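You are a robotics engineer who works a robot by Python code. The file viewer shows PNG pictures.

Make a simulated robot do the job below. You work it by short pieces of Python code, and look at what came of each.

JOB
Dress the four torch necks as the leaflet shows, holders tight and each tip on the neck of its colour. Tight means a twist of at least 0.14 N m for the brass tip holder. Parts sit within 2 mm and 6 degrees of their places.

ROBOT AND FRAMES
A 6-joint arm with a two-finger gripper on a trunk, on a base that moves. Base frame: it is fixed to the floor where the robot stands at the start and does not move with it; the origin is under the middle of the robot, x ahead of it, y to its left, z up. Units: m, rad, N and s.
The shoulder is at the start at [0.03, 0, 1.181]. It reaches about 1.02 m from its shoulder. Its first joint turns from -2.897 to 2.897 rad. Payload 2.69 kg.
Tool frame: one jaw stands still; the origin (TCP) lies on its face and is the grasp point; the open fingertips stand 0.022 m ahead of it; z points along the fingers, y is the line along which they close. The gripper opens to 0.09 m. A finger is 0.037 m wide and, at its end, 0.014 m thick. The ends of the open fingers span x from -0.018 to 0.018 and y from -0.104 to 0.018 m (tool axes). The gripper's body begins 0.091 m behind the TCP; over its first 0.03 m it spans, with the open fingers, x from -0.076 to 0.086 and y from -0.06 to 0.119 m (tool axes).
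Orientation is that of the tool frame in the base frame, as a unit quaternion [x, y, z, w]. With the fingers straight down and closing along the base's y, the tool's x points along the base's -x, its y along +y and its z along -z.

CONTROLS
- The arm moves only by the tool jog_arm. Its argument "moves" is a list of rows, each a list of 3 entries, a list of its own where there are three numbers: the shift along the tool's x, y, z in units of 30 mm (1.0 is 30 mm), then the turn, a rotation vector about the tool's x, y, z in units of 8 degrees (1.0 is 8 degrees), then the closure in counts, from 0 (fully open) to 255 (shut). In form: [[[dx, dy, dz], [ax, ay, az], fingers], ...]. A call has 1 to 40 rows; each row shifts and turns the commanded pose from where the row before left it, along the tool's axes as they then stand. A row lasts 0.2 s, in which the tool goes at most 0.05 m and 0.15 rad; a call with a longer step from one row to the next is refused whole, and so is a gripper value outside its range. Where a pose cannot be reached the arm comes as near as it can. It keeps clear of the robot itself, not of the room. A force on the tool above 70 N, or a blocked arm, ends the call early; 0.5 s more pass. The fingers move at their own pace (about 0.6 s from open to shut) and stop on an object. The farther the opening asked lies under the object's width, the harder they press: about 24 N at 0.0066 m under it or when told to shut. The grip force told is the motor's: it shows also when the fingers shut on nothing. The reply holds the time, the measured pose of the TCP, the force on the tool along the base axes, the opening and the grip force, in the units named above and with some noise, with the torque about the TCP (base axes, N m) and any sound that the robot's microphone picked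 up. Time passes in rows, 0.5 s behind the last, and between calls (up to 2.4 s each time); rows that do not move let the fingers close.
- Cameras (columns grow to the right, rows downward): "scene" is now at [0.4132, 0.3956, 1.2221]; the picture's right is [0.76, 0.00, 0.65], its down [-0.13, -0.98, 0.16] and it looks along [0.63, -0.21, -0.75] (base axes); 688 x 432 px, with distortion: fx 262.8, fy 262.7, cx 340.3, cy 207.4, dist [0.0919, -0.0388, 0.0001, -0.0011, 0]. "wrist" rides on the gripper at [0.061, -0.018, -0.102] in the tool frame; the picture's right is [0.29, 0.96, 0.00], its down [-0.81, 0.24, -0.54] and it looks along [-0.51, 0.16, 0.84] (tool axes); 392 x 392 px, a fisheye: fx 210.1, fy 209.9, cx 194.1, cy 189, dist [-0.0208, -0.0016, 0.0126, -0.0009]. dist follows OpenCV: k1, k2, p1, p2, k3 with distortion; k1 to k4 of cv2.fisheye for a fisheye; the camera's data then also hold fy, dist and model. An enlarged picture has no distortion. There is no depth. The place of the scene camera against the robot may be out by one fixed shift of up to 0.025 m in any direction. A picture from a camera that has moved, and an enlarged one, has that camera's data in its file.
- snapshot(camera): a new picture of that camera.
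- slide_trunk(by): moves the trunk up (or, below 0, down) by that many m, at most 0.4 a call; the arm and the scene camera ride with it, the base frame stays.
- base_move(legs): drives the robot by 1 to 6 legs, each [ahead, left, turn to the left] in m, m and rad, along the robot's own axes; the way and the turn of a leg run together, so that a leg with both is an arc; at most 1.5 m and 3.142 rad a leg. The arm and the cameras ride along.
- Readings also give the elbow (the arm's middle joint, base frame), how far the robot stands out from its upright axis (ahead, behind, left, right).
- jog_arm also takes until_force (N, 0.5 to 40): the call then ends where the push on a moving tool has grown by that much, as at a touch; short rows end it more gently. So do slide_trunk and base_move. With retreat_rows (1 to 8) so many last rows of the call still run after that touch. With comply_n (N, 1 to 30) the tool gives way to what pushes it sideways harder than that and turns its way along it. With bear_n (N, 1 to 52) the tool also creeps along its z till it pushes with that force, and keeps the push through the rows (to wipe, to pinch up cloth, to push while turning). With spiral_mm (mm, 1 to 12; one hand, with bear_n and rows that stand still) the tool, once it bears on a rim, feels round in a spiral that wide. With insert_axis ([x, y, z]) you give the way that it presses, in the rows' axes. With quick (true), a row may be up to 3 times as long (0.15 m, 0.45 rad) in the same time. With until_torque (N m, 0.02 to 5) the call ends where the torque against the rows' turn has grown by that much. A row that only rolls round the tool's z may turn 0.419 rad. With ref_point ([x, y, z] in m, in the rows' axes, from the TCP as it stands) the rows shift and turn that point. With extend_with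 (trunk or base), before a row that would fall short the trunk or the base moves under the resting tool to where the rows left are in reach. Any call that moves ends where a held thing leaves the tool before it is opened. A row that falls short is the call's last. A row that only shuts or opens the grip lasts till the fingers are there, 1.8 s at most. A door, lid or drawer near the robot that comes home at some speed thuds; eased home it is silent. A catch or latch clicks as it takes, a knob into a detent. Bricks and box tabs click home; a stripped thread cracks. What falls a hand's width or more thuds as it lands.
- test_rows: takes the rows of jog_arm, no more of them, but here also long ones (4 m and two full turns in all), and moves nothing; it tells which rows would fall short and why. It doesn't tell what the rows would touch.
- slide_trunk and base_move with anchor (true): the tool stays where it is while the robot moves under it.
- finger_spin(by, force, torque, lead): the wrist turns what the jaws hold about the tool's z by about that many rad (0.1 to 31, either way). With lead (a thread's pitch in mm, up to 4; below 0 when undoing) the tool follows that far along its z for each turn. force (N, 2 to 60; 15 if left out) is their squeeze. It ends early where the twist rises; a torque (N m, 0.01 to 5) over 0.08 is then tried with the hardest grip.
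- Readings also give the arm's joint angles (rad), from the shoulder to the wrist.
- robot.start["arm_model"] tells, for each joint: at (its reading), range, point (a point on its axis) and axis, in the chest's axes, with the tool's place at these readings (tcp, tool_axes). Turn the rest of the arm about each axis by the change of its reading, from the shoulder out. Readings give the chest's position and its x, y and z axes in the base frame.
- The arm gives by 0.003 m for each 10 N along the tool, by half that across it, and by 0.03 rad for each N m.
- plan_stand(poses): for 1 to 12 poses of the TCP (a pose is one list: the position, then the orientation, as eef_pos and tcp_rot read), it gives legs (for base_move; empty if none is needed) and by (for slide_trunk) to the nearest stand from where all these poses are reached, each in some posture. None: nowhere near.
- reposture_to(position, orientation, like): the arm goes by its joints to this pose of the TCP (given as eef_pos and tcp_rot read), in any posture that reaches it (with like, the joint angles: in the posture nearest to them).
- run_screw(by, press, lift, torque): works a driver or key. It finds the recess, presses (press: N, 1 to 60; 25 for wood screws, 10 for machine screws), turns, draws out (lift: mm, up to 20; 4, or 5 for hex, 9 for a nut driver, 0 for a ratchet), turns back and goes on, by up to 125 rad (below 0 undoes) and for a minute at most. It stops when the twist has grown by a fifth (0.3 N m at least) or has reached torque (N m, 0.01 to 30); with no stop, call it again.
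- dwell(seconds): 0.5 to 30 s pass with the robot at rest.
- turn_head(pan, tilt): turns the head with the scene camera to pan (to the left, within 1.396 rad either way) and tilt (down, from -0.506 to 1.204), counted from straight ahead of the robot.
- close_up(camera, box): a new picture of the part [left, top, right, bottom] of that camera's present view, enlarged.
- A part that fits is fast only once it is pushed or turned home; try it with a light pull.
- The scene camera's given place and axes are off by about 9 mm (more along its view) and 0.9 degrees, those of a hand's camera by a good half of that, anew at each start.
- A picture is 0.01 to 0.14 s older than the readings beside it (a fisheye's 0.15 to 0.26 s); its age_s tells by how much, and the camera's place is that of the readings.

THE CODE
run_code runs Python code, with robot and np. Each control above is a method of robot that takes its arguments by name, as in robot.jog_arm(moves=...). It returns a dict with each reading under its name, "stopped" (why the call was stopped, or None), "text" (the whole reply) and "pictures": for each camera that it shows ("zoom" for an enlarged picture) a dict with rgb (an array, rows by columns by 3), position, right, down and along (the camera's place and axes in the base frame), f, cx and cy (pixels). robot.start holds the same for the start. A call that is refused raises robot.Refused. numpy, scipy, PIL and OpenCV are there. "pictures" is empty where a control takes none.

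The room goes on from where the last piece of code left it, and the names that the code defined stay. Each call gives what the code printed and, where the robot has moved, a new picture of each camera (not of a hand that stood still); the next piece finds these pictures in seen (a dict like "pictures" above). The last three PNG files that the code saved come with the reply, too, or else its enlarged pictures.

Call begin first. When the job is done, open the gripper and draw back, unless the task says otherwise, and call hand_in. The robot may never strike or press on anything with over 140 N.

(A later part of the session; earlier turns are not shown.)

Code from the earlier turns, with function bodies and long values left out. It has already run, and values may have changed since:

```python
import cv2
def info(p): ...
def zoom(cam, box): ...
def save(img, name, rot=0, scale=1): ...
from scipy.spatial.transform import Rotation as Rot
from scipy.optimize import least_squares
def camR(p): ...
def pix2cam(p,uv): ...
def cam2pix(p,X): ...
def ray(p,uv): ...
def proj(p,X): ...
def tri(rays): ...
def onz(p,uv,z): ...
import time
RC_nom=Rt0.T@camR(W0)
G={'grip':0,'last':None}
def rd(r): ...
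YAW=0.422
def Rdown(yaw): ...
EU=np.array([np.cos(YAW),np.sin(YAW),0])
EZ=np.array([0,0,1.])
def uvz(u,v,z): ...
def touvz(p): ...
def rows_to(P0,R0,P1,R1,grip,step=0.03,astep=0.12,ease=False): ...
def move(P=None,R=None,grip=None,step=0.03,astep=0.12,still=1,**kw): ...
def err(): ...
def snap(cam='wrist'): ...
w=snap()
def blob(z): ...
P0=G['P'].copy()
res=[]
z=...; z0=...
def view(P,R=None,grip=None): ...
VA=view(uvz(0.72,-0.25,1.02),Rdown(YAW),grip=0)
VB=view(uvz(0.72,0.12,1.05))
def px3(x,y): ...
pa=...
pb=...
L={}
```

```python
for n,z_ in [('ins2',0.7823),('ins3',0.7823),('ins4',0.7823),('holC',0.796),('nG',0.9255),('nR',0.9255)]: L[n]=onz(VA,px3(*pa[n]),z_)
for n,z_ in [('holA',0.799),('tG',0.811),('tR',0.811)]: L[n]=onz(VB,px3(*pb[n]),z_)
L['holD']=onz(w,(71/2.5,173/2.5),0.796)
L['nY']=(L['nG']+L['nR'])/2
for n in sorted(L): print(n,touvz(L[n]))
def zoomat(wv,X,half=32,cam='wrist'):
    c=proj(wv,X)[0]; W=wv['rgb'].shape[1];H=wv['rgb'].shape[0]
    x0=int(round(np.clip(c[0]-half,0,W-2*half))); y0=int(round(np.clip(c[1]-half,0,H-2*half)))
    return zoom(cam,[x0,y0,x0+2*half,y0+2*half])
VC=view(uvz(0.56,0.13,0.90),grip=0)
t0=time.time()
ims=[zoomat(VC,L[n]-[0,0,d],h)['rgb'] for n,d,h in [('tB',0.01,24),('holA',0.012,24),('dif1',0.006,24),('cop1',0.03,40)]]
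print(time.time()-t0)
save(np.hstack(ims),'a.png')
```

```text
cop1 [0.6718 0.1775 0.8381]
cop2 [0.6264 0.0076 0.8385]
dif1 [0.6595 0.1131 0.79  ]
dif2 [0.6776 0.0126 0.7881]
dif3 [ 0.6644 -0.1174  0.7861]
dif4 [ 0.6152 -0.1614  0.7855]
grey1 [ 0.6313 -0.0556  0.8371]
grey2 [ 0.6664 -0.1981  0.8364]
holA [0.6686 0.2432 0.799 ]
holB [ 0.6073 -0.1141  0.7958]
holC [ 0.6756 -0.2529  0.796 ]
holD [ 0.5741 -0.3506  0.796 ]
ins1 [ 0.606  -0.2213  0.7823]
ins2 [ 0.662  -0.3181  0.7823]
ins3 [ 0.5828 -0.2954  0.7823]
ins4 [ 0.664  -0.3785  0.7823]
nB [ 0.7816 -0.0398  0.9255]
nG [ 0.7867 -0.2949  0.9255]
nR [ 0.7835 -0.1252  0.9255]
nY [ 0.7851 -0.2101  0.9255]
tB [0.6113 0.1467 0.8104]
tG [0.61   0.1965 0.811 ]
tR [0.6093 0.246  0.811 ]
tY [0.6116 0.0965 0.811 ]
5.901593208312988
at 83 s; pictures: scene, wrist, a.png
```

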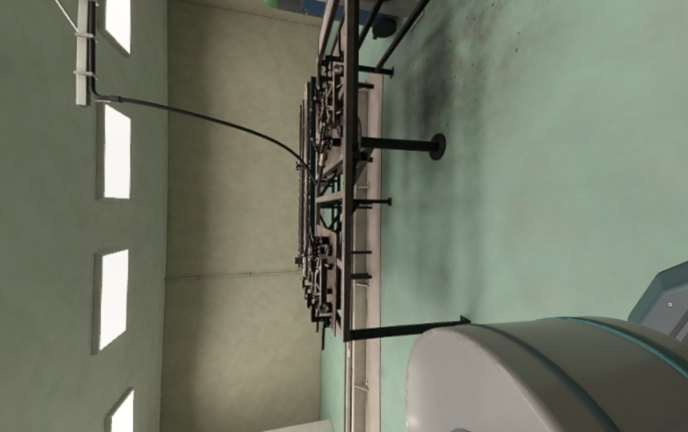

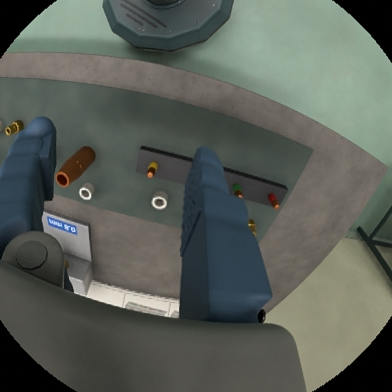

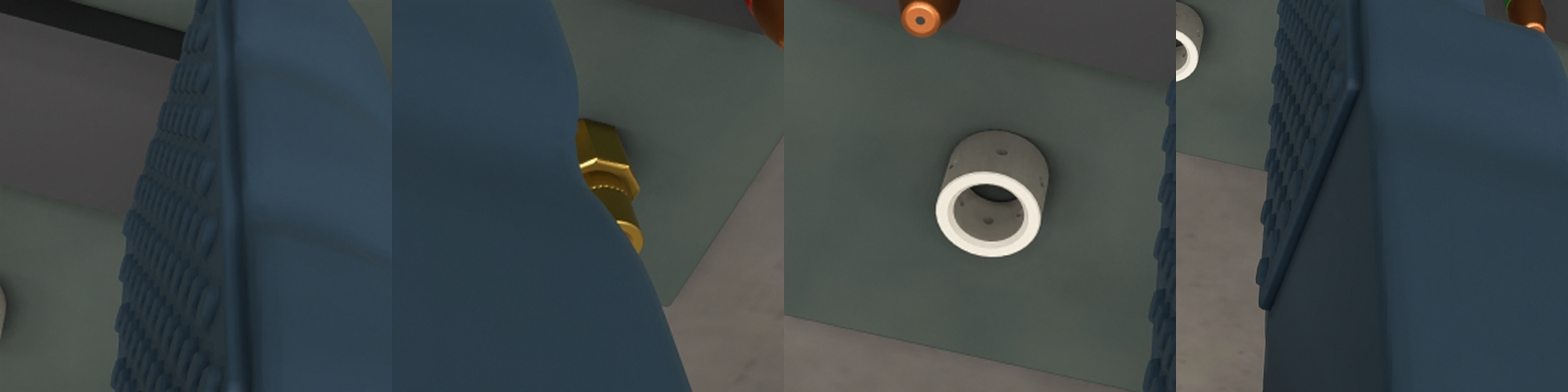

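```python
from scipy import ndimage as ndi
def fingermask_open():
    m=np.zeros((392,392),np.uint8)
    cv2.fillPoly(m,[np.array([(0,175),(20,128),(42,113),(60,125),(58,200),(48,232),(70,250),(80,290),(176,314),(178,215),(190,160),(203,142),(222,155),(232,192),(250,200),(276,300),(272,318),(305,330),(392,392),(0,392)])],1)
    yy,xx=np.mgrid[:392,:392]; m[np.hypot(xx-195,yy-195)>215]=1
    m[:6]=1;m[:,:6]=1;m[:,-6:]=1
    return m
FM=fingermask_open(); FD=ndi.distance_transform_edt(1-FM)
def visible(wv,X,r):
    c=proj(wv,X)[0]
    if not(0<=c[0]<391 and 0<=c[1]<391): return False
    d=np.linalg.norm(X-wv['position'])
    if (X-wv['position'])@wv['along']<0.62*d: return False
    return FD[int(c[1]),int(c[0])]>(r+0.004)/d*210
def ringpts(z,X,r,n=72,axis=EZ):
    a=np.linspace(0,2*np.pi,n,endpoint=False)
    e1=np.cross(axis,[0,1,0.]); e1/=np.linalg.norm(e1); e2=np.cross(axis,e1)
    D=np.outer(np.cos(a),e1)+np.outer(np.sin(a),e2)
    p=proj(z,X+r*D); t=proj(z,X+r*(np.outer(np.cos(a+1e-3),e1)+np.outer(np.sin(a+1e-3),e2)))-p
    nn=np.c_[t[:,1],-t[:,0]]; nn/=np.linalg.norm(nn,axis=1)[:,None]
    s=np.sign(((proj(z,X+1.01*r*D)-p)*nn).sum(1)); return p,nn*s[:,None]
def samp(img,p): return ndi.map_coordinates(img,[p[...,1],p[...,0]],order=1,mode='nearest')
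def gray(z): return z['rgb'].astype(float)@[0.5,0.4,0.1]
def coarse(z,X,rings,S=40,g=None):
    g=gray(z) if g is None else g
    g=ndi.gaussian_filter(g,1.2); gy,gx=np.gradient(g)
    sh=np.stack(np.meshgrid(np.arange(-S,S+1,1.5),np.arange(-S,S+1,1.5)),-1).reshape(-1,2)
    sc=0
    for r,dz,pol in rings:
        p,nn=ringpts(z,X+dz*EZ,r,36); q=p[None]+sh[:,None]
        v=-pol*(samp(gx,q)*nn[:,0]+samp(gy,q)*nn[:,1]); sc=sc+(np.sign(v)*np.sqrt(np.abs(v))).mean(1)
    k=np.argmax(sc); return sh[k],sc[k]/len(rings)
def shiftX(z,X,sh):
    o,d=ray(z,proj(z,X)[0]+sh); return o+d*np.linalg.norm(X-o)
def edges(g,p,nn,pol,w):
    t=np.arange(-w-1,w+1.01,0.5); prof=samp(g,p[:,None]+nn[:,None]*t[None,:,None])
    d=-(prof[:,2:]-prof[:,:-2]); d=d*pol if pol else np.abs(d); t=t[1:-1]
    k=np.clip(d.argmax(1),1,len(t)-2); i=np.arange(len(p))
    a,b,c=d[i,k-1],d[i,k],d[i,k+1]; off=np.clip(0.5*(a-c)/np.where(np.abs(a-2*b+c)<1e-9,-1e-9,a-2*b+c),-1,1)
    return t[k]+off*0.5,b
def fine(z,X,rings,g=None,ws=(4,2.5,2)):
    g=ndi.gaussian_filter(gray(z) if g is None else g,0.9)
    rings=[list(r) for r in rings]
    for w_ in ws:
        A=[];B=[];Wt=[]
        for j,(r,dz,pol) in enumerate(rings):
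            p,nn=ringpts(z,X+dz*EZ,r); t,s=edges(g,p,nn,pol,w_)
            dr=((ringpts(z,X+dz*EZ,r+1e-4)[0]-p)*nn).sum(1)
            M=np.zeros((len(p),2+len(rings))); M[:,:2]=nn; M[:,2+j]=dr
            A.append(M);B.append(t);Wt.append(np.clip(s/max(np.median(s),1e-3),0,1)*(s>1.0))
        A=np.vstack(A);B=np.concatenate(B);W0_=np.concatenate(Wt);Wt=W0_.copy()
        for it in range(6):
            x=np.linalg.lstsq(A*Wt[:,None],B*Wt,rcond=None)[0]; e=B-A@x; Wt=W0_/np.sqrt(1+(e/0.4)**2)
        X=shiftX(z,X,x[:2])
        for j in range(len(rings)): rings[j][0]+=x[2+j]*1e-4
    return X,[r[0] for r in rings],float(np.mean(np.abs(e)<0.7))
def overlay(z,X,rings,col=(255,0,0),axis=EZ,im=None):
    im=z['rgb'].copy() if im is None else im
    for r,dz,*_ in rings:
        for q in ringpts(z,X+dz*axis,r,48,axis)[0]:
            if 0<=q[0]<im.shape[1]-1 and 0<=q[1]<im.shape[0]-1: im[int(round(q[1])),int(round(q[0]))]=col
    return im
VD=view(uvz(0.66,-0.12,0.97))
ZZ={}
for n in L:
    if visible(VD,L[n],0.01): ZZ[n]=zoomat(VD,L[n],26)
print(list(ZZ))
ims=[]
for n,z in ZZ.items():
    best=max(((coarse(z,L[n],[(r,0,1)],30),r) for r in np.arange(0.002,0.0135,0.0005)),key=lambda t:t[0][1])
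    X=shiftX(z,L[n],best[0][0]); X,rr,q=fine(z,X,[(best[1],0,1)])
    b2=max(((coarse(z,X,[(r,0,-1)],0),r) for r in np.arange(0.001,rr[0],0.0002)),key=lambda t:t[0][1])
    print(n,best[0],np.round(rr[0]*1000,2),q,'inner',round(b2[1]*1000,2),round(b2[0][1],2))
    ims.append(overlay(z,X,[(rr[0],0),(b2[1],0)])[96:296,96:296])
def mosaic(ims,nc):
    ims=list(ims)
    while len(ims)%nc: ims.append(ims[0]*0)
    return np.vstack([np.hstack(ims[i:i+nc]) for i in range(0,len(ims),nc)])
save(mosaic(ims,5),'a.png',0,1.4)
```

```text
['ins1', 'dif4', 'holB', 'grey2', 'dif3', 'grey1', 'cop2', 'dif2', 'dif1', 'cop1', 'tY', 'tB', 'ins2', 'ins3', 'ins4', 'holC', 'nR', 'holA', 'tG', 'nY']
ins1 (array([0., 3.]), np.float64(3.4695902333778346)) 9.53 0.9305555555555556 inner 7.4 4.76
dif4 (array([3., 6.]), np.float64(6.23663087088556)) 9.37 1.0 inner 6.2 6.36
holB (array([3., 3.]), np.float64(4.963260533456643)) 7.77 0.4305555555555556 inner 5.8 2.24
grey2 (array([4.5, 9. ]), np.float64(3.8721050698478297)) 12.57 0.9583333333333334 inner 10.4 3.38
dif3 (array([ 9. , 10.5]), np.float64(5.077337839340923)) 9.38 0.9861111111111112 inner 6.4 4.77
grey1 (array([ 9., 12.]), np.float64(5.150201946565212)) 12.35 0.8888888888888888 inner 10.4 5.93
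cop2 (array([4.5, 9. ]), np.float64(3.5117549478914407)) 8.76 0.8055555555555556 inner 6.8 5.03
dif2 (array([ 6. , 10.5]), np.float64(5.788286798652274)) 9.32 1.0 inner 6.4 4.98
dif1 (array([4.5, 7.5]), np.float64(6.200313742658858)) 9.26 1.0 inner 6.4 5.21
cop1 (array([-1.5,  0. ]), np.float64(3.5102786809111963)) 1.85 0.5416666666666666 inner 1.0 -2.1
tY (array([7.5, 4.5]), np.float64(4.593060529877139)) 2.6 0.875 inner 1.0 3.1
tB (array([9. , 4.5]), np.float64(4.355428547208018)) 2.66 0.9305555555555556 inner 1.0 2.9
ins2 (array([-3.,  3.]), np.float64(3.26027555853334)) 9.56 0.9861111111111112 inner 7.4 4.51
ins3 (array([-1.5,  0. ]), np.float64(3.2768905393971774)) 9.49 0.9861111111111112 inner 7.4 4.64
ins4 (array([  6., -12.]), np.float64(3.1950715541354477)) 1.59 0.5277777777777778 inner 1.0 -2.92
holC (array([3., 3.]), np.float64(5.3009536449365395)) 5.85 0.8888888888888888 inner 4.2 5.03
nR (array([15., -9.]), np.float64(3.2646395477378185)) 3.96 0.3472222222222222 inner 1.6 0.95
holA (array([15. , 13.5]), np.float64(5.137665786671652)) 1.54 0.8055555555555556 inner 1.0 -4.84
tG (array([7.5, 6. ]), np.float64(4.1328474065806295)) 2.74 0.8194444444444444 inner 1.0 2.37
nY (array([13.5, -4.5]), np.float64(3.4190654062411188)) 2.32 0.4166666666666667 inner 1.0 1.7
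at 86 s; pictures: scene, wrist, a.png
```

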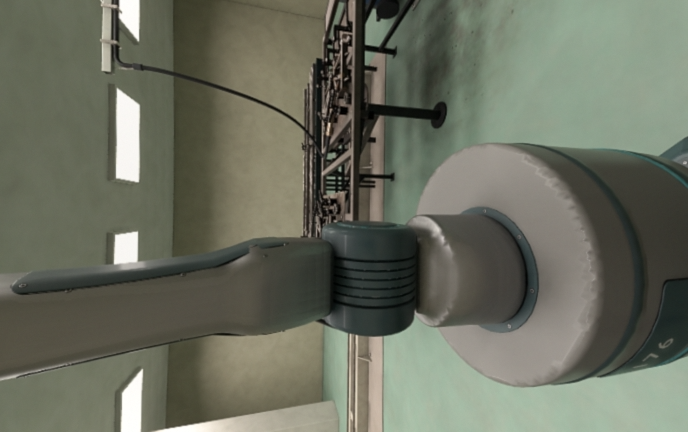

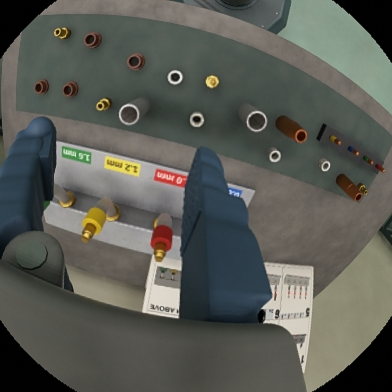

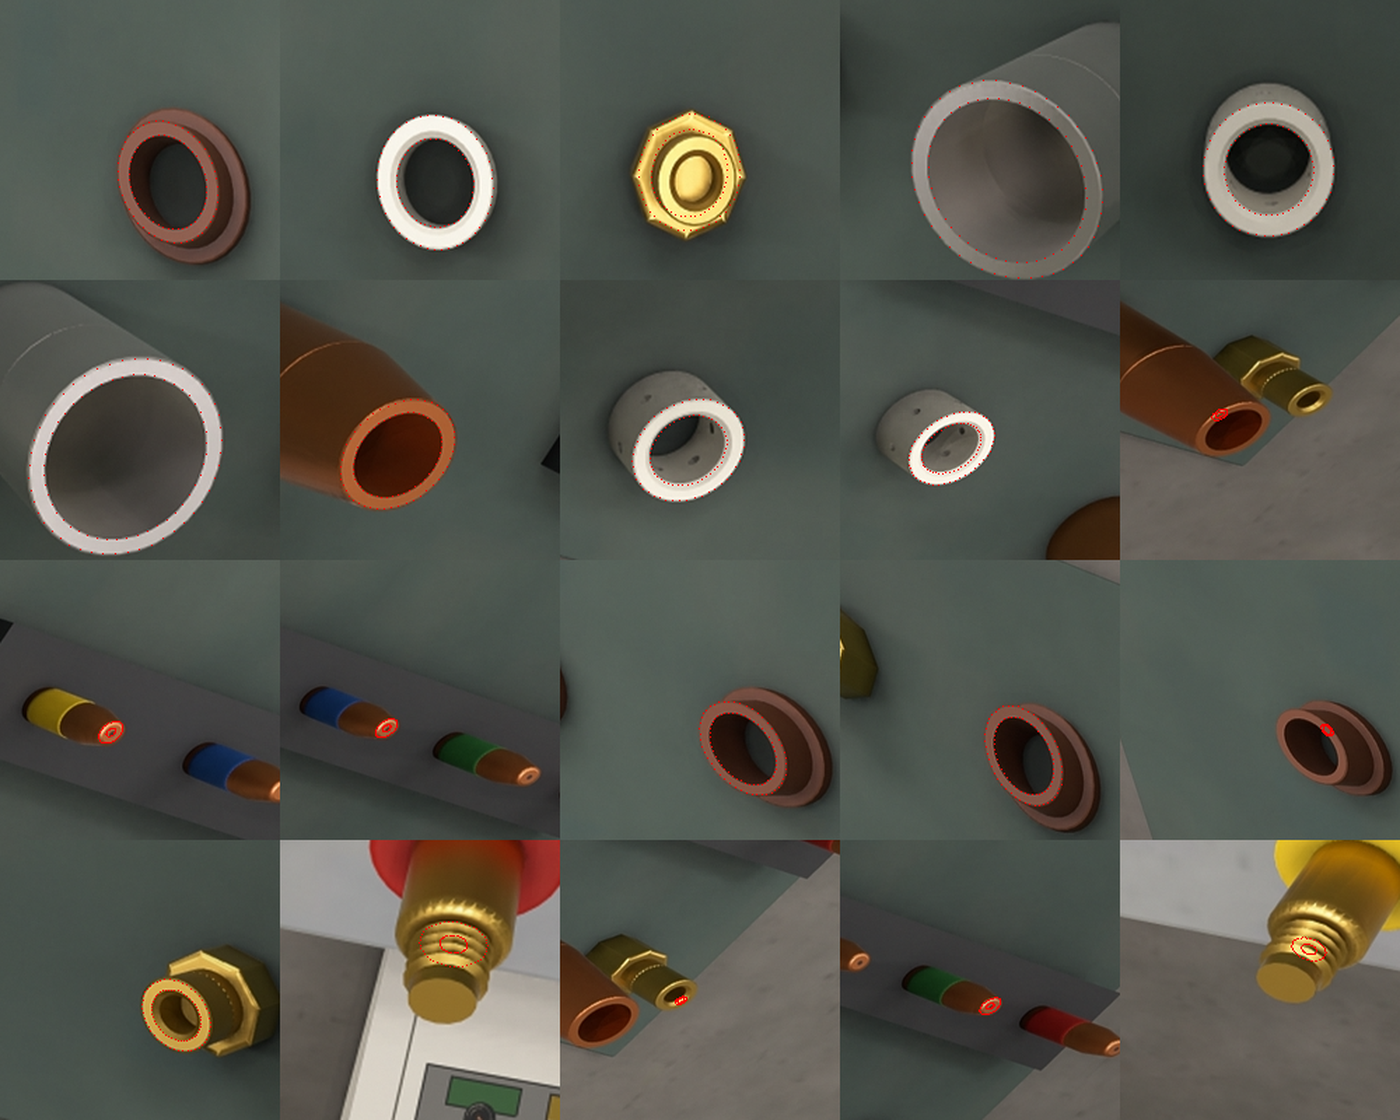

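```python
RINGS={'ins':[(0.0095,0,1),(0.0074,0,-1)],'dif':[(0.00935,0,1)],'hol':[(0.00585,0,1),(0.0042,0,-1)],'gre':[(0.0125,0,1),(0.0104,0,-1)],'cop':[(0.00876,0,1),(0.0068,0,-1)],'t':[(0.00265,0,1)]}
def rings_of(n): return RINGS['t'] if n[0]=='t' else RINGS[n[:3]]
def measure(wv,n,z=None,S=36,X=None):
    X=L[n] if X is None else X
    z=zoomat(wv,X,28) if z is None else z
    sh,sc=coarse(z,X,rings_of(n),S); X=shiftX(z,X,sh); X,rr,q=fine(z,X,rings_of(n))
    return dict(n=n,d=pix2cam(z,proj(z,X))[0],q=q,sc=sc,rr=rr,X=X,z=z,dist=np.linalg.norm(X-z['position']))
CAL=[]
def calview(P,R,names=None,maxn=11):
    wv=view(P,R,0)
    ns=[n for n in (names or L) if n[0]!='n' and visible(wv,L[n],rings_of(n)[0][0])]
    ns=sorted(ns,key=lambda n:np.linalg.norm(L[n]-wv['position']))[:maxn]
    wv['obs']=[measure(wv,n) for n in ns]
    CAL.append(wv); print(len(CAL),err(),[(o['n'],round(o['q'],2)) for o in wv['obs']])
    return wv
VD['obs']=[measure(VD,n,z) for n,z in ZZ.items() if n[0]!='n']; CAL.append(VD)
print([(o['n'],round(o['q'],2)) for o in VD['obs']])
t0=time.time()
calview(uvz(0.63,-0.13,0.92),Rdown(YAW+0.8))
calview(uvz(0.62,-0.13,0.93),Rdown(YAW+1.6))
calview(uvz(0.62,-0.15,0.97),Rdown(YAW+2.4))
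calview(uvz(0.63,-0.18,0.92),Rdown(YAW))
calview(uvz(0.63,-0.18,0.92),Rdown(YAW-0.8))
calview(uvz(0.63,-0.18,0.95),Rdown(YAW-1.6))
print(time.time()-t0)
```

```text
[('ins1', 0.98), ('dif4', 1.0), ('holB', 1.0), ('grey2', 0.8), ('dif3', 0.99), ('grey1', 0.94), ('cop2', 0.9), ('dif2', 1.0), ('dif1', 1.0), ('cop1', 0.75), ('tY', 0.88), ('tB', 0.93), ('ins2', 0.96), ('ins3', 1.0), ('ins4', 0.99), ('holC', 0.94), ('holA', 0.9), ('tG', 0.82)]
2 (array([ 1.6, -0.5, -1.1]), array([ 0.0011, -0.0016,  0.005 ])) [('grey2', 0.88), ('holB', 0.97), ('dif4', 0.97), ('ins1', 0.99), ('holC', 0.99), ('dif3', 1.0), ('tY', 0.61), ('tB', 0.68), ('tG', 0.65), ('tR', 0.89)]
3 (array([ 0.6,  0.4, -1.2]), array([0.0021, 0.0034, 0.0024])) [('grey2', 1.0), ('grey1', 0.87), ('dif4', 0.99), ('ins1', 0.97), ('dif3', 1.0), ('cop2', 0.9), ('dif2', 1.0), ('tY', 0.78), ('dif1', 1.0), ('tB', 0.62), ('cop1', 0.68)]
4 (array([ 0.8, -0.3, -1.9]), array([-0.0043, -0.0013,  0.0001])) [('grey2', 1.0), ('grey1', 0.95), ('holC', 0.97), ('holB', 0.26), ('dif3', 1.0), ('dif4', 1.0), ('ins1', 0.92), ('cop2', 0.94), ('ins2', 0.99), ('ins3', 0.97), ('dif2', 1.0)]
5 (array([ 0.9, -1.2, -1.1]), array([0.002 , 0.0004, 0.0054])) [('grey2', 0.79), ('grey1', 0.79), ('ins1', 0.99), ('dif4', 1.0), ('holB', 0.94), ('holC', 0.75), ('ins3', 0.97), ('ins2', 0.85), ('cop2', 0.76), ('dif2', 1.0), ('tY', 0.82)]
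6 (array([ 1.6, -0.5, -1.6]), array([0.   , 0.   , 0.006])) [('grey1', 0.87), ('holB', 0.99), ('dif4', 0.99), ('ins1', 0.88), ('dif3', 1.0), ('holC', 0.78), ('ins3', 0.89), ('dif2', 1.0), ('ins2', 0.77), ('ins4', 0.76)]
7 (array([ 1.9,  0.4, -0.8]), array([0.    , 0.    , 0.0014])) [('holB', 1.0), ('dif4', 1.0), ('dif3', 1.0), ('ins1', 0.92), ('ins3', 0.89), ('holD', 0.9)]
98.24505805969238
at 107 s; pictures: scene, wrist, 246_zoom.png, 247_zoom.png, 248_zoom.png
```

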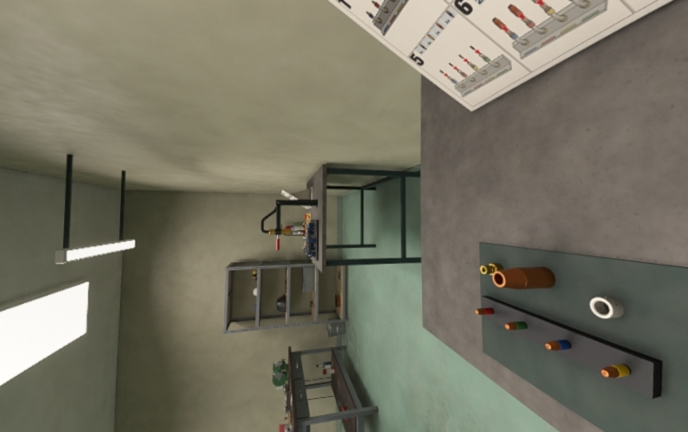

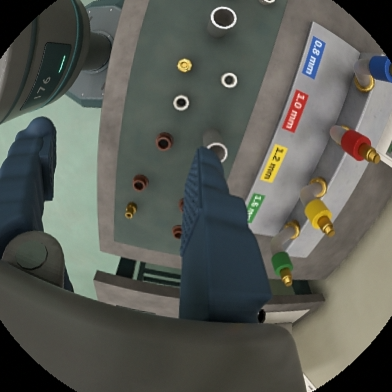

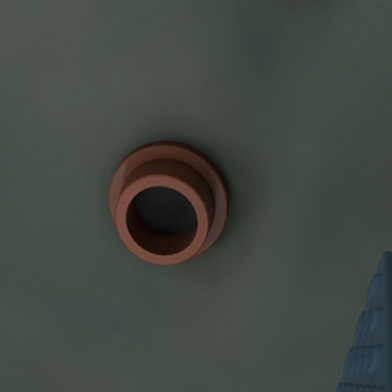

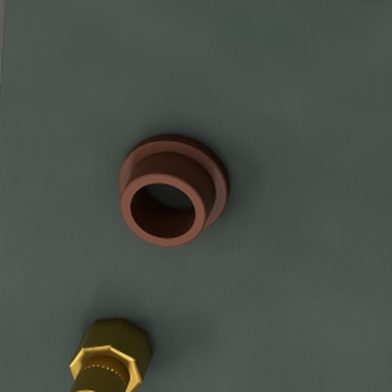

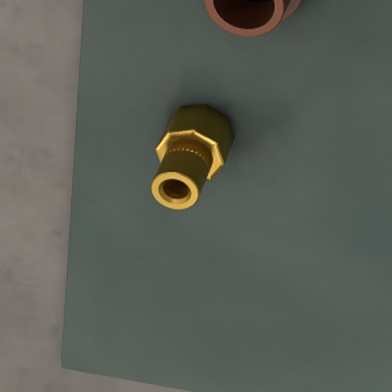

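```python
def Rt(yaw,rx=0,ry=0): return Rdown(yaw)@Rot.from_rotvec([rx,ry,0]).as_matrix()
calview(uvz(0.62,-0.25,0.96),Rt(YAW,0.35,0),maxn=9)
calview(uvz(0.62,-0.10,0.96),Rt(YAW,-0.35,0),maxn=9)
calview(uvz(0.66,-0.15,0.96),Rt(YAW,0,0.35),maxn=9)
calview(uvz(0.58,-0.10,0.93),Rt(YAW,0,-0.35),maxn=9)
calview(uvz(0.63,-0.30,0.90),Rt(YAW),maxn=9)
calview(uvz(0.64,0.05,0.93),Rt(YAW),maxn=9)
calview(uvz(0.66,0.20,0.92),Rt(YAW),maxn=9)
calview(uvz(0.64,0.15,0.92),Rt(YAW+0.9),maxn=9)
calview(uvz(0.62,0.22,0.92),Rt(YAW-0.7),maxn=9)
def nopic(): save(np.zeros((8,8,3),np.uint8),'a.png')
nopic()
```

```text
8 (array([ 1.8, -1.3, -1.5]), array([-0.0009, -0.0043,  0.0065])) [('ins1', 0.97), ('ins3', 0.96), ('dif4', 0.99), ('holD', 1.0), ('grey1', 0.92), ('holB', 0.9), ('ins2', 0.87), ('dif3', 1.0), ('ins4', 0.85)]
9 (array([ 2.3,  0.3, -2.1]), array([-0.0028, -0.0082,  0.0023])) [('holB', 0.9), ('dif4', 0.99), ('cop2', 0.81), ('ins1', 0.98), ('dif3', 1.0), ('tY', 0.78), ('dif1', 1.0), ('tB', 0.76), ('cop1', 0.71)]
10 (array([ 1.9,  1.1, -0.1]), array([0.0019, 0.0002, 0.0055])) [('grey2', 0.99), ('grey1', 0.96), ('holB', 0.97), ('dif4', 1.0), ('holC', 0.98), ('cop2', 0.9), ('ins1', 0.94), ('ins3', 1.0), ('ins2', 0.98)]
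11 (array([ 1.5, -0.5, -0.8]), array([ 0.0038, -0.003 ,  0.0003])) [('holB', 0.77), ('cop2', 0.74), ('dif4', 1.0), ('grey2', 0.81), ('ins1', 0.72), ('dif3', 1.0), ('holC', 0.69), ('tY', 0.62), ('dif2', 1.0)]
12 (array([ 2.7,  0.4, -1.6]), array([ 0.0024, -0.0015,  0.0054])) [('holD', 1.0), ('ins3', 0.88), ('grey2', 0.58), ('ins2', 0.81), ('ins1', 0.84), ('ins4', 0.82), ('dif4', 1.0), ('holB', 0.58), ('dif3', 1.0)]
13 (array([ 1.4,  1. , -2.2]), array([ 0.0024, -0.0015,  0.0054])) [('cop2', 0.71), ('grey1', 0.88), ('tY', 0.78), ('tB', 0.78), ('cop1', 0.69), ('dif2', 1.0), ('dif1', 0.99), ('tG', 0.81), ('holB', 0.94)]
14 (array([ 0.8,  1.6, -2. ]), array([ 0.0004, -0.002 ,  0.0054])) [('cop1', 0.68), ('tG', 0.69), ('tB', 0.67), ('tR', 0.89), ('tY', 0.75), ('holA', 0.31), ('dif1', 0.99)]
15 (array([ 0.3,  1.4, -1.7]), array([0.0088, 0.0018, 0.0034])) [('tY', 0.64), ('tB', 0.47), ('tG', 0.74), ('dif1', 0.99), ('dif2', 1.0), ('tR', 0.71)]
16 (array([ 1.1,  0.2, -1.6]), array([ 0.0014, -0.0042,  0.0092])) [('tR', 0.81), ('tG', 0.67), ('tB', 0.62), ('tY', 0.69), ('dif1', 1.0), ('dif2', 1.0)]
at 139 s; pictures: scene, wrist, a.png
```

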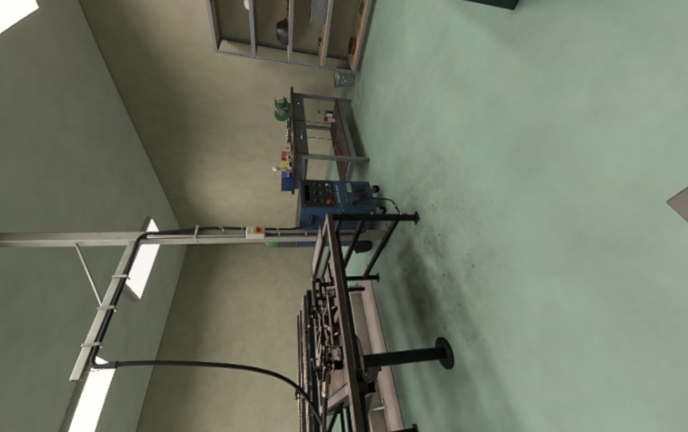

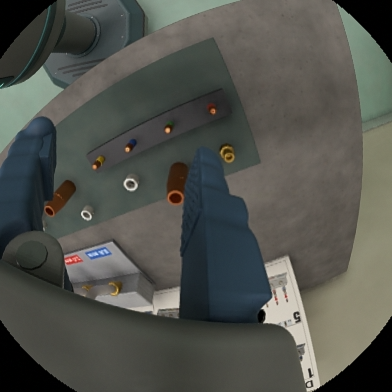

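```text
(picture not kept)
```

```python
ts=[];rs=[]
for v in CAL:
    Rm=Rot.from_quat(v['q']).as_matrix(); ts.append(Rm.T@(v['position']-v['eef'])); rs.append(Rot.from_matrix(Rm.T@camR(v)@RC_nom.T).as_rotvec())
ts=np.array(ts);rs=np.array(rs); print('t',ts.mean(0)*1000,ts.std(0)*1000,'r',rs.mean(0),rs.std(0))
tC_nom=ts.mean(0); RC_nom=Rot.from_rotvec(rs.mean(0)).as_matrix()@RC_nom
def toolread(v):
    Rm=Rot.from_quat(v['q']).as_matrix(); Rc=camR(v)@RC_nom.T
    R=Rot.from_matrix([Rm,Rc,Rc]).mean().as_matrix()
    return (v['eef']+v['position']-Rc@tC_nom)/2,R
def BA(views,L0,verbose=True,qmin=0.6,free_intr=False):
    names=sorted({o['n'] for v in views for o in v['obs'] if o['q']>qmin})
    ni={n:i for i,n in enumerate(names)}; nv=len(views); nl=len(names)
    TR=[toolread(v) for v in views]
    ob=[(k,ni[o['n']],o['d'],o['q']) for k,v in enumerate(views) for o in v['obs'] if o['q']>qmin]
    K=np.array([o[0] for o in ob]);I=np.array([o[1] for o in ob]);D=np.array([o[2] for o in ob])
    P0=np.array([t[0] for t in TR]);R0=np.array([t[1] for t in TR])
    def unpack(x):
        tc=tC_nom+x[:3]*1e-3; Rc=Rot.from_rotvec(x[3:6]*1e-3).as_matrix()@RC_nom
        Ls=np.array([L0[n] for n in names])+x[6:6+3*nl].reshape(-1,3)*1e-3
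        dv=x[6+3*nl:].reshape(-1,6)
        return tc,Rc,Ls,dv,P0+dv[:,:3]*1e-3,Rot.from_rotvec(dv[:,3:]*1e-3).as_matrix()@R0
    def f(x):
        tc,Rc,Ls,dv,P,R=unpack(x)
        Xc=np.einsum('nji,nj->ni',(R@Rc)[K],Ls[I]-(P+R@tc)[K]); Xc/=np.linalg.norm(Xc,axis=1)[:,None]
        return np.r_[(np.cross(Xc,D)/0.0004).ravel(),(dv[:,:3]/0.6).ravel(),(dv[:,3:]/1.5).ravel(),x[:3]/6,x[3:6]/12]
    s=least_squares(f,np.zeros(6+3*nl+6*nv),loss='soft_l1',f_scale=2)
    tc,Rc,Ls,dv,P,R=unpack(s.x); C=np.linalg.inv(s.jac.T@s.jac); sd=np.sqrt(np.diag(C))
    e=np.linalg.norm(s.fun[:3*len(ob)].reshape(-1,3),axis=1)*0.4
    if verbose:
        print('dt',s.x[:3],sd[:3],'dr',s.x[3:6],sd[3:6]); print('res mrad med/90/max',np.median(e),np.percentile(e,90),e.max())
        print('view rms',dv.std(0)); 
        for n,i in ni.items(): print(n,(touvz(Ls[i])*1000).round(1),sd[6+3*i:9+3*i].round(2),(I==i).sum())
    for k,v in enumerate(views): v['P']=P[k];v['R']=R[k];v['dv']=dv[k]
    return tc,Rc,{n:Ls[i] for n,i in ni.items()}
tC,RC,L1=BA(CAL,L)
for v in CAL: print(v['dv'].round(1),'vs cmd',((v['P']-v['cmdP'])*1000).round(1),(Rot.from_matrix(v['R']@v['cmdR'].T).as_rotvec()*1000).round(1))
```

```text
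t [  60.91    -18.2087 -102.8916] [0.7773 0.9051 0.8933] r [-0.0025 -0.0011  0.0009] [0.0011 0.0016 0.0015]
code27:28: RuntimeWarning: invalid value encountered in sqrt
  tc,Rc,Ls,dv,P,R=unpack(s.x); C=np.linalg.inv(s.jac.T@s.jac); sd=np.sqrt(np.diag(C))
dt [ 1.3213  2.6869 -6.4712] [0.2689 0.2624 0.9234] dr [ 3.9139  8.4399 -0.5649] [0.7137 0.7708 1.074 ]
res mrad med/90/max 0.14438263129259138 0.356992152908706 1.8844332017444239
view rms [0.3135 0.2962 0.4562 0.7445 0.4701 0.6598]
cop1 [669.5 181.1 846.6] [0.37 0.4  0.97] 5
cop2 [623.4  10.1 846.3] [0.26 0.27 0.94] 8
dif1 [656.5 116.3 796.3] [0.32 0.34 0.97] 7
dif2 [674.3  15.  796.1] [0.27 0.28 0.96] 9
dif3 [ 660.7 -114.5  795.8] [0.24 0.24 0.98] 10
dif4 [ 611.5 -159.3  795.9] [0.24 0.24 0.98] 12
grey1 [628.3 -52.9 846.2] [0.23 0.24 0.94] 8
grey2 [ 663.2 -195.5  846.2] [0.26 0.25 0.97] 7
holA [665.2 248.7 806.8] [nan nan nan] 1
holB [ 603.3 -111.6  808.2] [0.23 0.23 0.97] 10
holC [ 670.6 -249.4  807.4] [0.31 0.29 1.02] 7
holD [ 570.8 -344.3  807.9] [0.36 0.44 1.08] 3
ins1 [ 602.2 -218.9  795.8] [0.26 0.27 0.99] 12
ins2 [ 657.8 -315.   795.6] [0.36 0.35 1.03] 7
ins3 [ 578.7 -292.7  795.6] [0.31 0.35 1.02] 8
ins4 [ 659.4 -375.2  795.6] [0.46 0.45 1.08] 4
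tB [607.  149.4 819. ] [0.34 0.36 0.97] 7
tG [606.5 199.2 819.2] [0.38 0.4  0.98] 6
tR [606.  249.2 818.8] [0.43 0.47 1.04] 4
tY [607.6  99.4 819. ] [0.31 0.32 0.95] 10
[ 0.3  0.4  0.6 -1.6  0.5  0.8] vs cmd [ 1.6 -0.7 -1.4] [-0.9  0.3  5.2]
[-0.4 -0.   0.3  0.  -0.2  0.9] vs cmd [ 1.3 -0.2 -0.7] [ 0.6 -0.6  4.9]
[ 0.  -0.4 -0.4  1.6  0.1  0.2] vs cmd [ 1.  -0.3 -0.9] [3.4 2.4 2.9]
[ 0.3  0.   0.5  0.3 -0.1  0.2] vs cmd [ 0.8 -0.2 -1.3] [-2.7 -0.9  1.1]
[ 0.2  0.3  0.3  0.7  0.2 -1.1] vs cmd [ 1.5 -0.6 -1. ] [2.5 0.1 7.4]
[-0.6 -0.3  0.5  0.2  0.7 -0.3] vs cmd [ 1.6 -0.6 -0.9] [0.6 1.3 5.9]
[ 0.4  0.  -0.   0.2 -0.3 -0.8] vs cmd [ 1.4 -0.4 -0.8] [1.2 1.5 3.6]
[ 0.1  0.2  0.2  0.1 -0.3 -0.7] vs cmd [ 1.8 -0.6 -1.1] [-0.5 -3.7  1.9]
[-0.2 -0.   0.2  0.7  0.9 -0.3] vs cmd [ 1.8 -0.3 -1.2] [-0.8 -6.   1.8]
[-0.  -0.6 -0.6 -0.4 -0.2  1.4] vs cmd [ 1.4  0.3 -0.8] [ 3.9 -1.3  6.1]
[-0.4 -0.  -0.2 -0.5 -0.5  0.3] vs cmd [ 0.7 -0.2 -1.3] [4.  0.5 0.3]
[-0.1  0.3  0.3  1.3  0.3  0.3] vs cmd [ 2.2  1.3 -1.8] [ 3.  -3.   4.7]
[-0.1 -0.1 -0.1  1.1 -0.2  0.5] vs cmd [ 1.2  1.5 -1.8] [ 1.9 -3.7  4.5]
[ 0.4  0.2 -0.1  0.  -0.3 -0.7] vs cmd [ 1.2  1.3 -2.4] [ 1.3 -3.2  4.2]
[ 0.3  0.5 -0.9 -0.1 -0.2 -0.3] vs cmd [ 0.9  1.5 -1.8] [6.4 0.7 0.8]
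[-0.3 -0.5 -0.7 -0.2  1.1  0. ] vs cmd [ 0.8 -0.5 -2.7] [ 0.8 -1.9  8.2]
at 139 s; pictures: none, as the robot has not moved
```

```python
Lraw=dict(L); L.update(L1); L['holA']=uvz(*touvz(L['holA'])[:2],0.808)
for n in ['nB','nR','nY','nG']: L[n]=Lraw[n]+uvz(-0.003,0.003,0.012)
G['R']=Rot.from_rotvec([0.0015,-0.0008,0.004]).as_matrix()@G['R']; G['P']=G['P']+[0.001,0.0005,-0.0018]
def fix(p,P,R):
    q=dict(p); M=R@RC; q['position']=P+R@tC; q['right'],q['down'],q['along']=M[:,0],M[:,1],M[:,2]; return q
def look(P=None,R=None,grip=None,mv=True,dw=0.6):
    if mv: move(P,R,grip)
    r=robot.dwell(seconds=dw); G['last']=r
    w=dict(snap()); w['cmdP']=G['P'].copy(); w['cmdR']=G['R'].copy(); w['eef']=np.array(r['eef_pos']); w['q']=np.array(r['tcp_rot']); w['j']=r['joint angles']; w['w']=r['gripper_width']
    Pm,Rm=toolread(w); w['raw']=dict(w); w=fix(w,Pm,Rm); w['P']=Pm; w['R']=Rm
    return w
def zat(wv,X,half=28): return fix(zoomat(wv,X,half),wv['P'],wv['R'])
move(uvz(0.64,0.05,1.0),Rt(YAW),0)
NV=[]
v=look(uvz(0.76,-0.09,0.99),Rt(YAW),0); NV.append(v); print(err())
v['Z']={n:zat(v,L[n]-[0,0,0.02],40) for n in ['nR']}
v=look(uvz(0.72,-0.09,0.98),Rt(YAW,0,-0.3),0); NV.append(v); print(err())
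v['Z']={n:zat(v,L[n]-[0,0,0.02],40) for n in ['nR']}
save(np.hstack([overlay(v['Z']['nR'],L['nR'],[(0.004,0)]) for v in NV]),'a.png',0,1.8)
```

```text
(array([-1.7, -1. , -0.3]), array([-0.0004,  0.002 , -0.0029]))
(array([-1.1, -0.6, -0.1]), array([-0.003 ,  0.0017, -0.0005]))
at 146 s; pictures: scene, wrist, a.png
```

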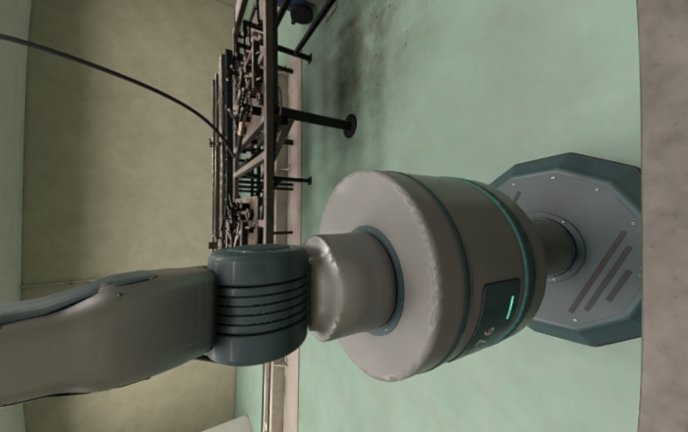

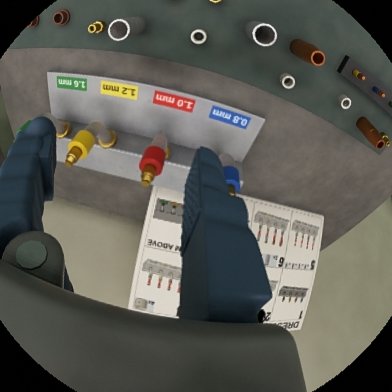

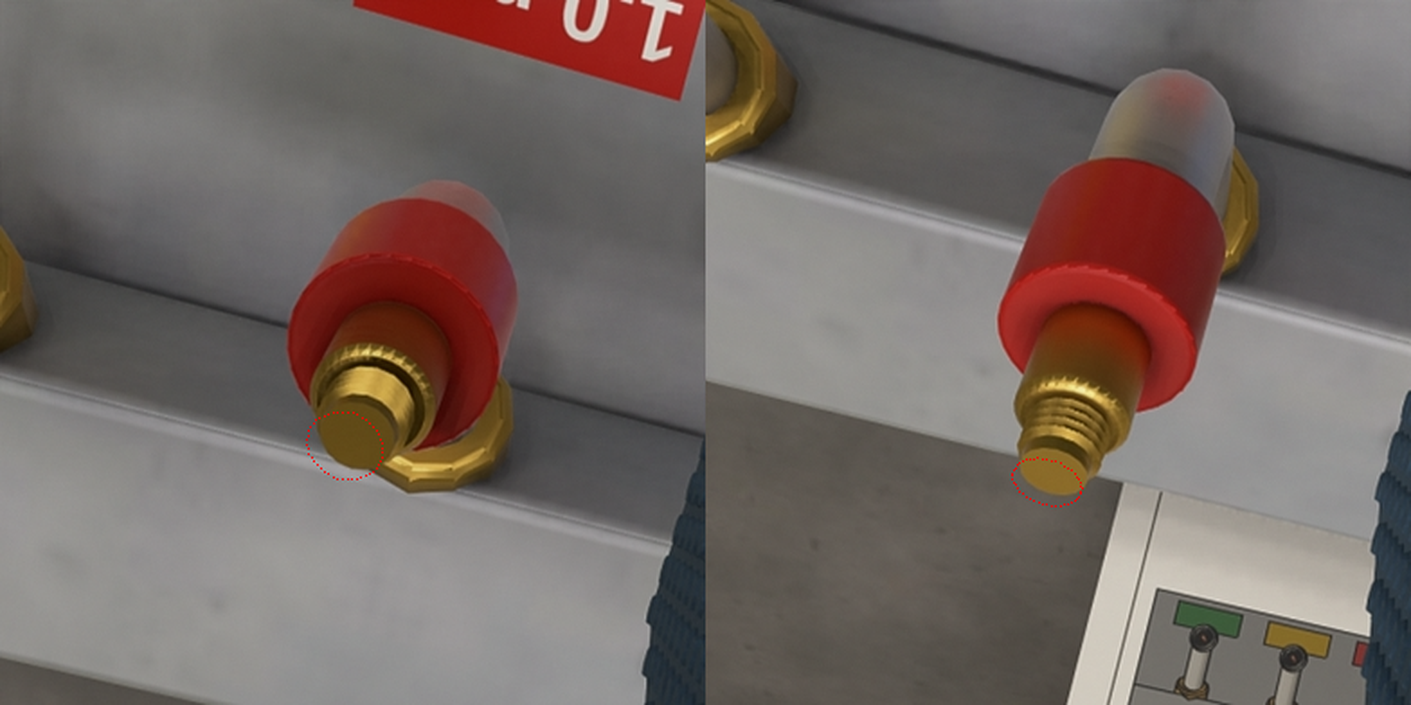

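```python
# a shape: outer profile [(r,z),...] in mm from the top down (z<=0), 'rings': indices used as circular edges, 'sides': index pairs used as silhouettes, 'extra': (r,z) rings on top faces
def frame(ax):
    ax=ax/np.linalg.norm(ax); e1=np.cross([0,1.,0],ax); e1/=np.linalg.norm(e1); return np.c_[e1,np.cross(ax,e1),ax]
def inside(prof,Q,m=0.15):
    r=np.hypot(Q[...,0],Q[...,1]); zz=Q[...,2]; res=np.zeros(r.shape,bool)
    for (r1,z1),(r2,z2) in zip(prof[:-1],prof[1:]):
        if z1-z2<1e-6: continue
        res|=(zz<z1-(m if z1==prof[0][1] else 0))&(zz>=z2)&(r<r1+(r2-r1)*(z1-zz)/(z1-z2)-m)
    return res
def samples(sh,X,ax,cam,dens=1.0):
    F=frame(ax); c=F.T@(cam-X)*1000; prof=sh['prof']; S=[]
    allp=list(prof)+list(sh.get('extra',[]))
    for i in list(sh['rings'])+list(range(len(prof),len(allp))):
        n=int(max(16,allp[i][0]*6*dens))
        for a in np.linspace(0,2*np.pi,n,endpoint=False): S.append((i,i,0,a,0))
    for i,j in sh['sides']:
        (r1,z1),(r2,z2)=prof[i],prof[j]; k=(r2-r1)/(z1-z2)
        rho=np.hypot(c[0],c[1]); cs=(r1-k*(c[2]-z1))/rho
        if abs(cs)>=0.98: continue
        for sg in(1,-1):
            a=np.arctan2(c[1],c[0])+sg*np.arccos(cs)
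            for t in np.linspace(0.1,0.9,int(max(3,(z1-z2)*0.9*dens))): S.append((i,j,t,a,1))
    S=np.array(S); Q=spts(allp,S)
    d=c-Q; d/=np.linalg.norm(d,axis=1)[:,None]; T=np.arange(0.5,70,0.5)
    vis=~inside(prof,Q[:,None]+d[:,None]*T[None,:,None]).any(1)
    return S[vis]
def spts(allp,S,da=0,dt=0):
    A=np.array(allp,float); i=S[:,0].astype(int); j=S[:,1].astype(int); t=(S[:,2]+dt*S[:,4])[:,None]; rz=A[i]*(1-t)+A[j]*t; a=S[:,3]+da*(1-S[:,4])
    return np.c_[rz[:,0]*np.cos(a),rz[:,0]*np.sin(a),rz[:,1]]
def sproj(z,sh,X,ax,S,**k): return proj(z,X+spts(list(sh['prof'])+list(sh.get('extra',[])),S,**k)@frame(ax).T*1e-3)
def snorm(z,sh,X,ax,S):
    p=sproj(z,sh,X,ax,S); t=sproj(z,sh,X,ax,S,da=1e-3,dt=1e-3)-p; n=np.c_[t[:,1],-t[:,0]]; return p,n/np.linalg.norm(n,axis=1)[:,None]
def prep(z):
    if '_sm' not in z:
        im=np.sqrt(z['rgb'].astype(float)/255)*255
        z['_sm']=[ndi.gaussian_filter(im[...,c],0.9) for c in range(3)]
        r,g,b=[ndi.gaussian_filter(z['rgb'][...,c].astype(float),1.0) for c in range(3)]
        fm=(b>r*1.35)&(g>r*1.15)&(b<r*2.3)&(b>g*1.08)&(b<g*1.5)
        z['_fm']=ndi.binary_dilation(ndi.binary_opening(fm,iterations=3),iterations=2)
    return z['_sm']
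def cedges(z,p,n,w):
    sm=prep(z); t=np.arange(-w-1,w+1.01,0.5); q=p[:,None]+n[:,None]*t[None,:,None]
    pr=np.stack([samp(s,q) for s in sm],-1); d=np.linalg.norm(pr[:,2:]-pr[:,:-2],axis=-1); t=t[1:-1]
    k0=(d*np.exp(-0.5*(t/(1.2*w))**2)).argmax(1); k=np.clip(k0,1,len(t)-2); i=np.arange(len(p))
    a,b,c=d[i,k-1],d[i,k],d[i,k+1]; den=a-2*b+c; off=np.clip(0.5*(a-c)/np.where(den>-1e-9,-1e-9,den),-1,1)
    H,W=sm[0].shape; ok=(p[:,0]>2)&(p[:,0]<W-3)&(p[:,1]>2)&(p[:,1]<H-3)&(k0==k)
    fm=z['_fm']; ok&=~((samp(fm*1.,p+n*3)>0.5)&(samp(fm*1.,p-n*3)>0.5))
    return t[k]+off*0.5,np.clip((b-1.5)/5,0,1)*ok
def coarse_shift(z,sh,X,ax,S_=30):
    sm=prep(z); S=samples(sh,X,ax,z['position']); p,n=snorm(z,sh,X,ax,S)
    gs=[np.gradient(ndi.gaussian_filter(s,1.0)) for s in sm]
    shf=np.stack(np.meshgrid(np.arange(-S_,S_+1,1.5),np.arange(-S_,S_+1,1.5)),-1).reshape(-1,2); q=p[None]+shf[:,None]
    v=np.sqrt(sum((samp(gx,q)*n[:,0]+samp(gy,q)*n[:,1])**2 for gy,gx in gs))
    sc=np.minimum(v,6).mean(1); k=sc.argmax(); return shf[k],sc[k]
def rapid(zs,model,x0,sig,ws=(5,3,2,2),pervw=None,verbose=False):
    # model(x,k)->(shape,X,axis) for picture k ; sig = prior sigmas
    x=np.array(x0,float); x0=x.copy(); sig=np.array(sig,float)
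    for w_ in ws:
        D=[]
        for k,z in enumerate(zs):
            sh,X,ax=model(x,k); S=samples(sh,X,ax,z['position']); p,n=snorm(z,sh,X,ax,S); t,wt=cedges(z,p,n,w_); D.append((S,p+n*t[:,None],n,wt))
        def res(x): return np.concatenate([((sproj(z,*model(x,k),D[k][0])-D[k][1])*D[k][2]).sum(1) for k,z in enumerate(zs)])
        W=np.concatenate([d[3] for d in D])
        for it in range(2):
            e0=res(x); J=np.stack([(res(x+np.eye(len(x))[i]*0.01)-e0)/0.01 for i in range(len(x))],1); dx=np.zeros(len(x))
            for it2 in range(6):
                e=e0+J@dx; ww=W/(1+(e/(0.25*w_))**2)
                H=J.T@(J*ww[:,None])/2+np.diag(1/sig**2); dx=np.linalg.solve(H,-J.T@(ww*e0)/2-(x-x0)/sig**2)
            x=x+dx
    e=res(x); q=float((W*(np.abs(e)<0.8)).sum()/max(W.sum(),1e-6))
    return x,np.sqrt(np.diag(np.linalg.inv(H))),q
def draw(z,sh,X,ax,col=(0,255,255),sc=2):
    im=cv2.resize(z['rgb'],None,fx=sc,fy=sc,interpolation=cv2.INTER_CUBIC)
    for q in sproj(z,sh,X,ax,samples(sh,X,ax,z['position'])):
        cv2.circle(im,(int(round((q[0]+.5)*sc-.5)),int(round((q[1]+.5)*sc-.5))),1,col,-1)
    return im
NK=['nB','nR','nY','nG']
def neckview(P,R,names):
    v=look(P,R,0); v['Z']={n:zat(v,L[n]-[0,0,0.022],40) for n in names if visible(v,L[n]-[0,0,0.012],0.008)}
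    v['obs']=[measure(v,n,zat(v,L[n])) for n in sorted([n for n in L if n[:3] in('dif','gre','ins') and visible(v,L[n],0.01)],key=lambda n:np.linalg.norm(L[n]-v['position']))[:4]]
    NV.append(v); print(len(NV),list(v['Z']),[(o['n'],round(o['q'],2)) for o in v['obs']])
NV=[]
neckview(uvz(0.73,-0.06,0.99),Rt(YAW,0,-0.2),NK)
neckview(uvz(0.74,-0.23,0.99),Rt(YAW,0,-0.1),NK)
neckview(uvz(0.75,-0.25,1.00),Rt(YAW+1.0),NK)
neckview(uvz(0.76,-0.10,1.00),Rt(YAW+1.0),NK)
neckview(uvz(0.79,-0.02,1.00),Rt(YAW-1.0),NK)
neckview(uvz(0.79,-0.19,1.00),Rt(YAW-1.0),NK)
neckview(uvz(0.75,0.02,1.00),Rt(YAW),NK)
nopic()
```

```text
1 ['nR'] [('grey1', 1.0), ('grey2', 1.0), ('dif3', 0.99), ('dif2', 1.0)]
2 ['nB', 'nR', 'nG'] [('grey2', 1.0), ('ins1', 0.92), ('ins2', 0.97), ('dif4', 1.0)]
3 ['nY', 'nG'] [('grey2', 0.99), ('ins2', 0.97), ('ins4', 0.96), ('ins3', 1.0)]
4 ['nR', 'nY'] [('grey2', 1.0), ('grey1', 1.0), ('dif3', 1.0), ('dif4', 1.0)]
5 ['nB', 'nR', 'nY'] [('grey1', 1.0), ('dif2', 1.0), ('dif3', 1.0), ('dif4', 1.0)]
6 ['nR', 'nY', 'nG'] [('grey2', 1.0), ('dif3', 1.0), ('dif4', 1.0), ('ins1', 1.0)]
7 ['nB'] [('grey1', 1.0), ('dif2', 1.0), ('dif1', 1.0), ('dif3', 1.0)]
at 167 s; pictures: scene, wrist, a.png
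```

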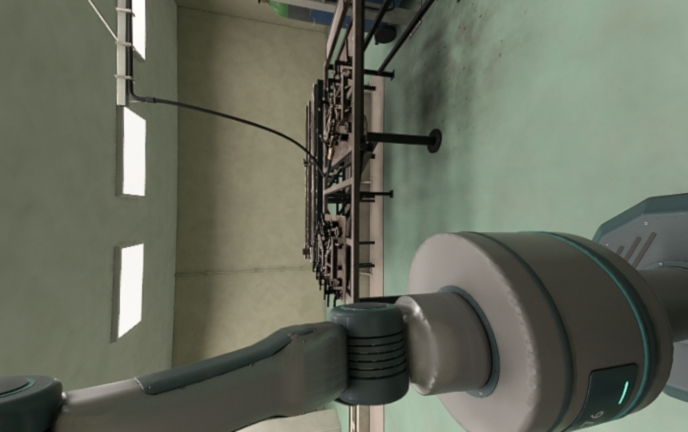

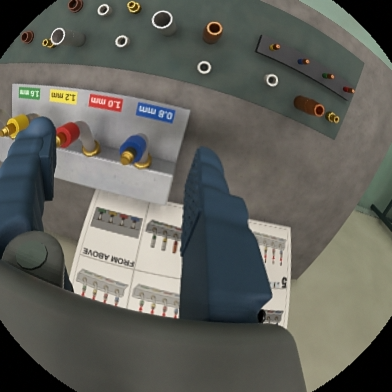

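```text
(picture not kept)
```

```python
def refine_view(v):
    ob=[o for o in v['obs'] if o['q']>0.7]; P0,R0=toolread(v['raw'])
    def un(x): return P0+x[:3]*1e-3, Rot.from_rotvec(x[3:]*1e-3).as_matrix()@R0
    def f(x):
        P,R=un(x); e=[]
        for o in ob:
            d=(R@RC).T@(L[o['n']]-P-R@tC); e+=list(np.cross(d/np.linalg.norm(d),o['d'])/0.0005)
        return np.r_[e,x[:3]/0.6,x[3:]/1.2]
    s=least_squares(f,np.zeros(6),loss='soft_l1',f_scale=2); v['P'],v['R']=un(s.x)
    for n in v.get('Z',{}): v['Z'][n]=fix(v['Z'][n],v['P'],v['R'])
    return s.x
for v in NV: print(refine_view(v).round(1))
def neckshape(d):
    r0,h0,r1,h1,r2,h2,r3,h3=d
    return dict(prof=[(r0,0),(r1,-h0),(r1,-h1),(r2-0.6,-h1-0.001),(r2,-h1-0.6),(r2,-h2),(r3-0.3,-h2-0.001),(r3,-h2-0.3),(r3,-h3)],rings=[0,4,5,7,8],sides=[(4,5),(7,8)])
d0=np.array([3.7,2.5,4.8,9.5,7,24,12.5,49])
items=[(n,v['Z'][n]) for v in NV for n in v['Z']]
# init by shifting
N0={}
for n in NK:
    rays=[]
    for m,z in items:
        if m==n:
            s_,sc=coarse_shift(z,neckshape(d0),L[n],EZ,24); X=shiftX(z,L[n],s_); rays.append((z['position'],(X-z['position'])/np.linalg.norm(X-z['position'])))
    N0[n],e=tri(rays); print(n,touvz(N0[n])*1000,np.round(np.array(e)*1000,1))
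save(mosaic([draw(z,neckshape(d0),N0[n],EZ,sc=1) for n,z in items[:8]],4),'a.png')
```

```text
[ 0.1  0.7 -0.5  0.3 -0.3  0.2]
[ 0.  -0.2  0.1 -0.3 -0.1 -0. ]
[ 0.5 -0.7  0.2 -0.6 -0.4  0.7]
[-0.3  0.3  0.   0.7  0.1  0.6]
[ 0.7 -0.3 -0.4 -0.1 -0.5  0.4]
[ 0.2 -0.8  0.2 -0.7  0.1  0.3]
[-0.6 -0.5  0.7 -0.6  0.7  1.2]
nB [779.4527 -36.5503 937.9054] [0.4 0.2 0.4]
nR [ 780.337  -121.6661  938.2921] [0.4 0.2 0.3 0.4 0.1]
nY [ 781.6433 -206.3386  938.1629] [0.4 0.4 0.5 0.3]
nG [ 782.5016 -291.5025  938.4803] [0.4 0.1 0.3]
at 167 s; pictures: a.png
```

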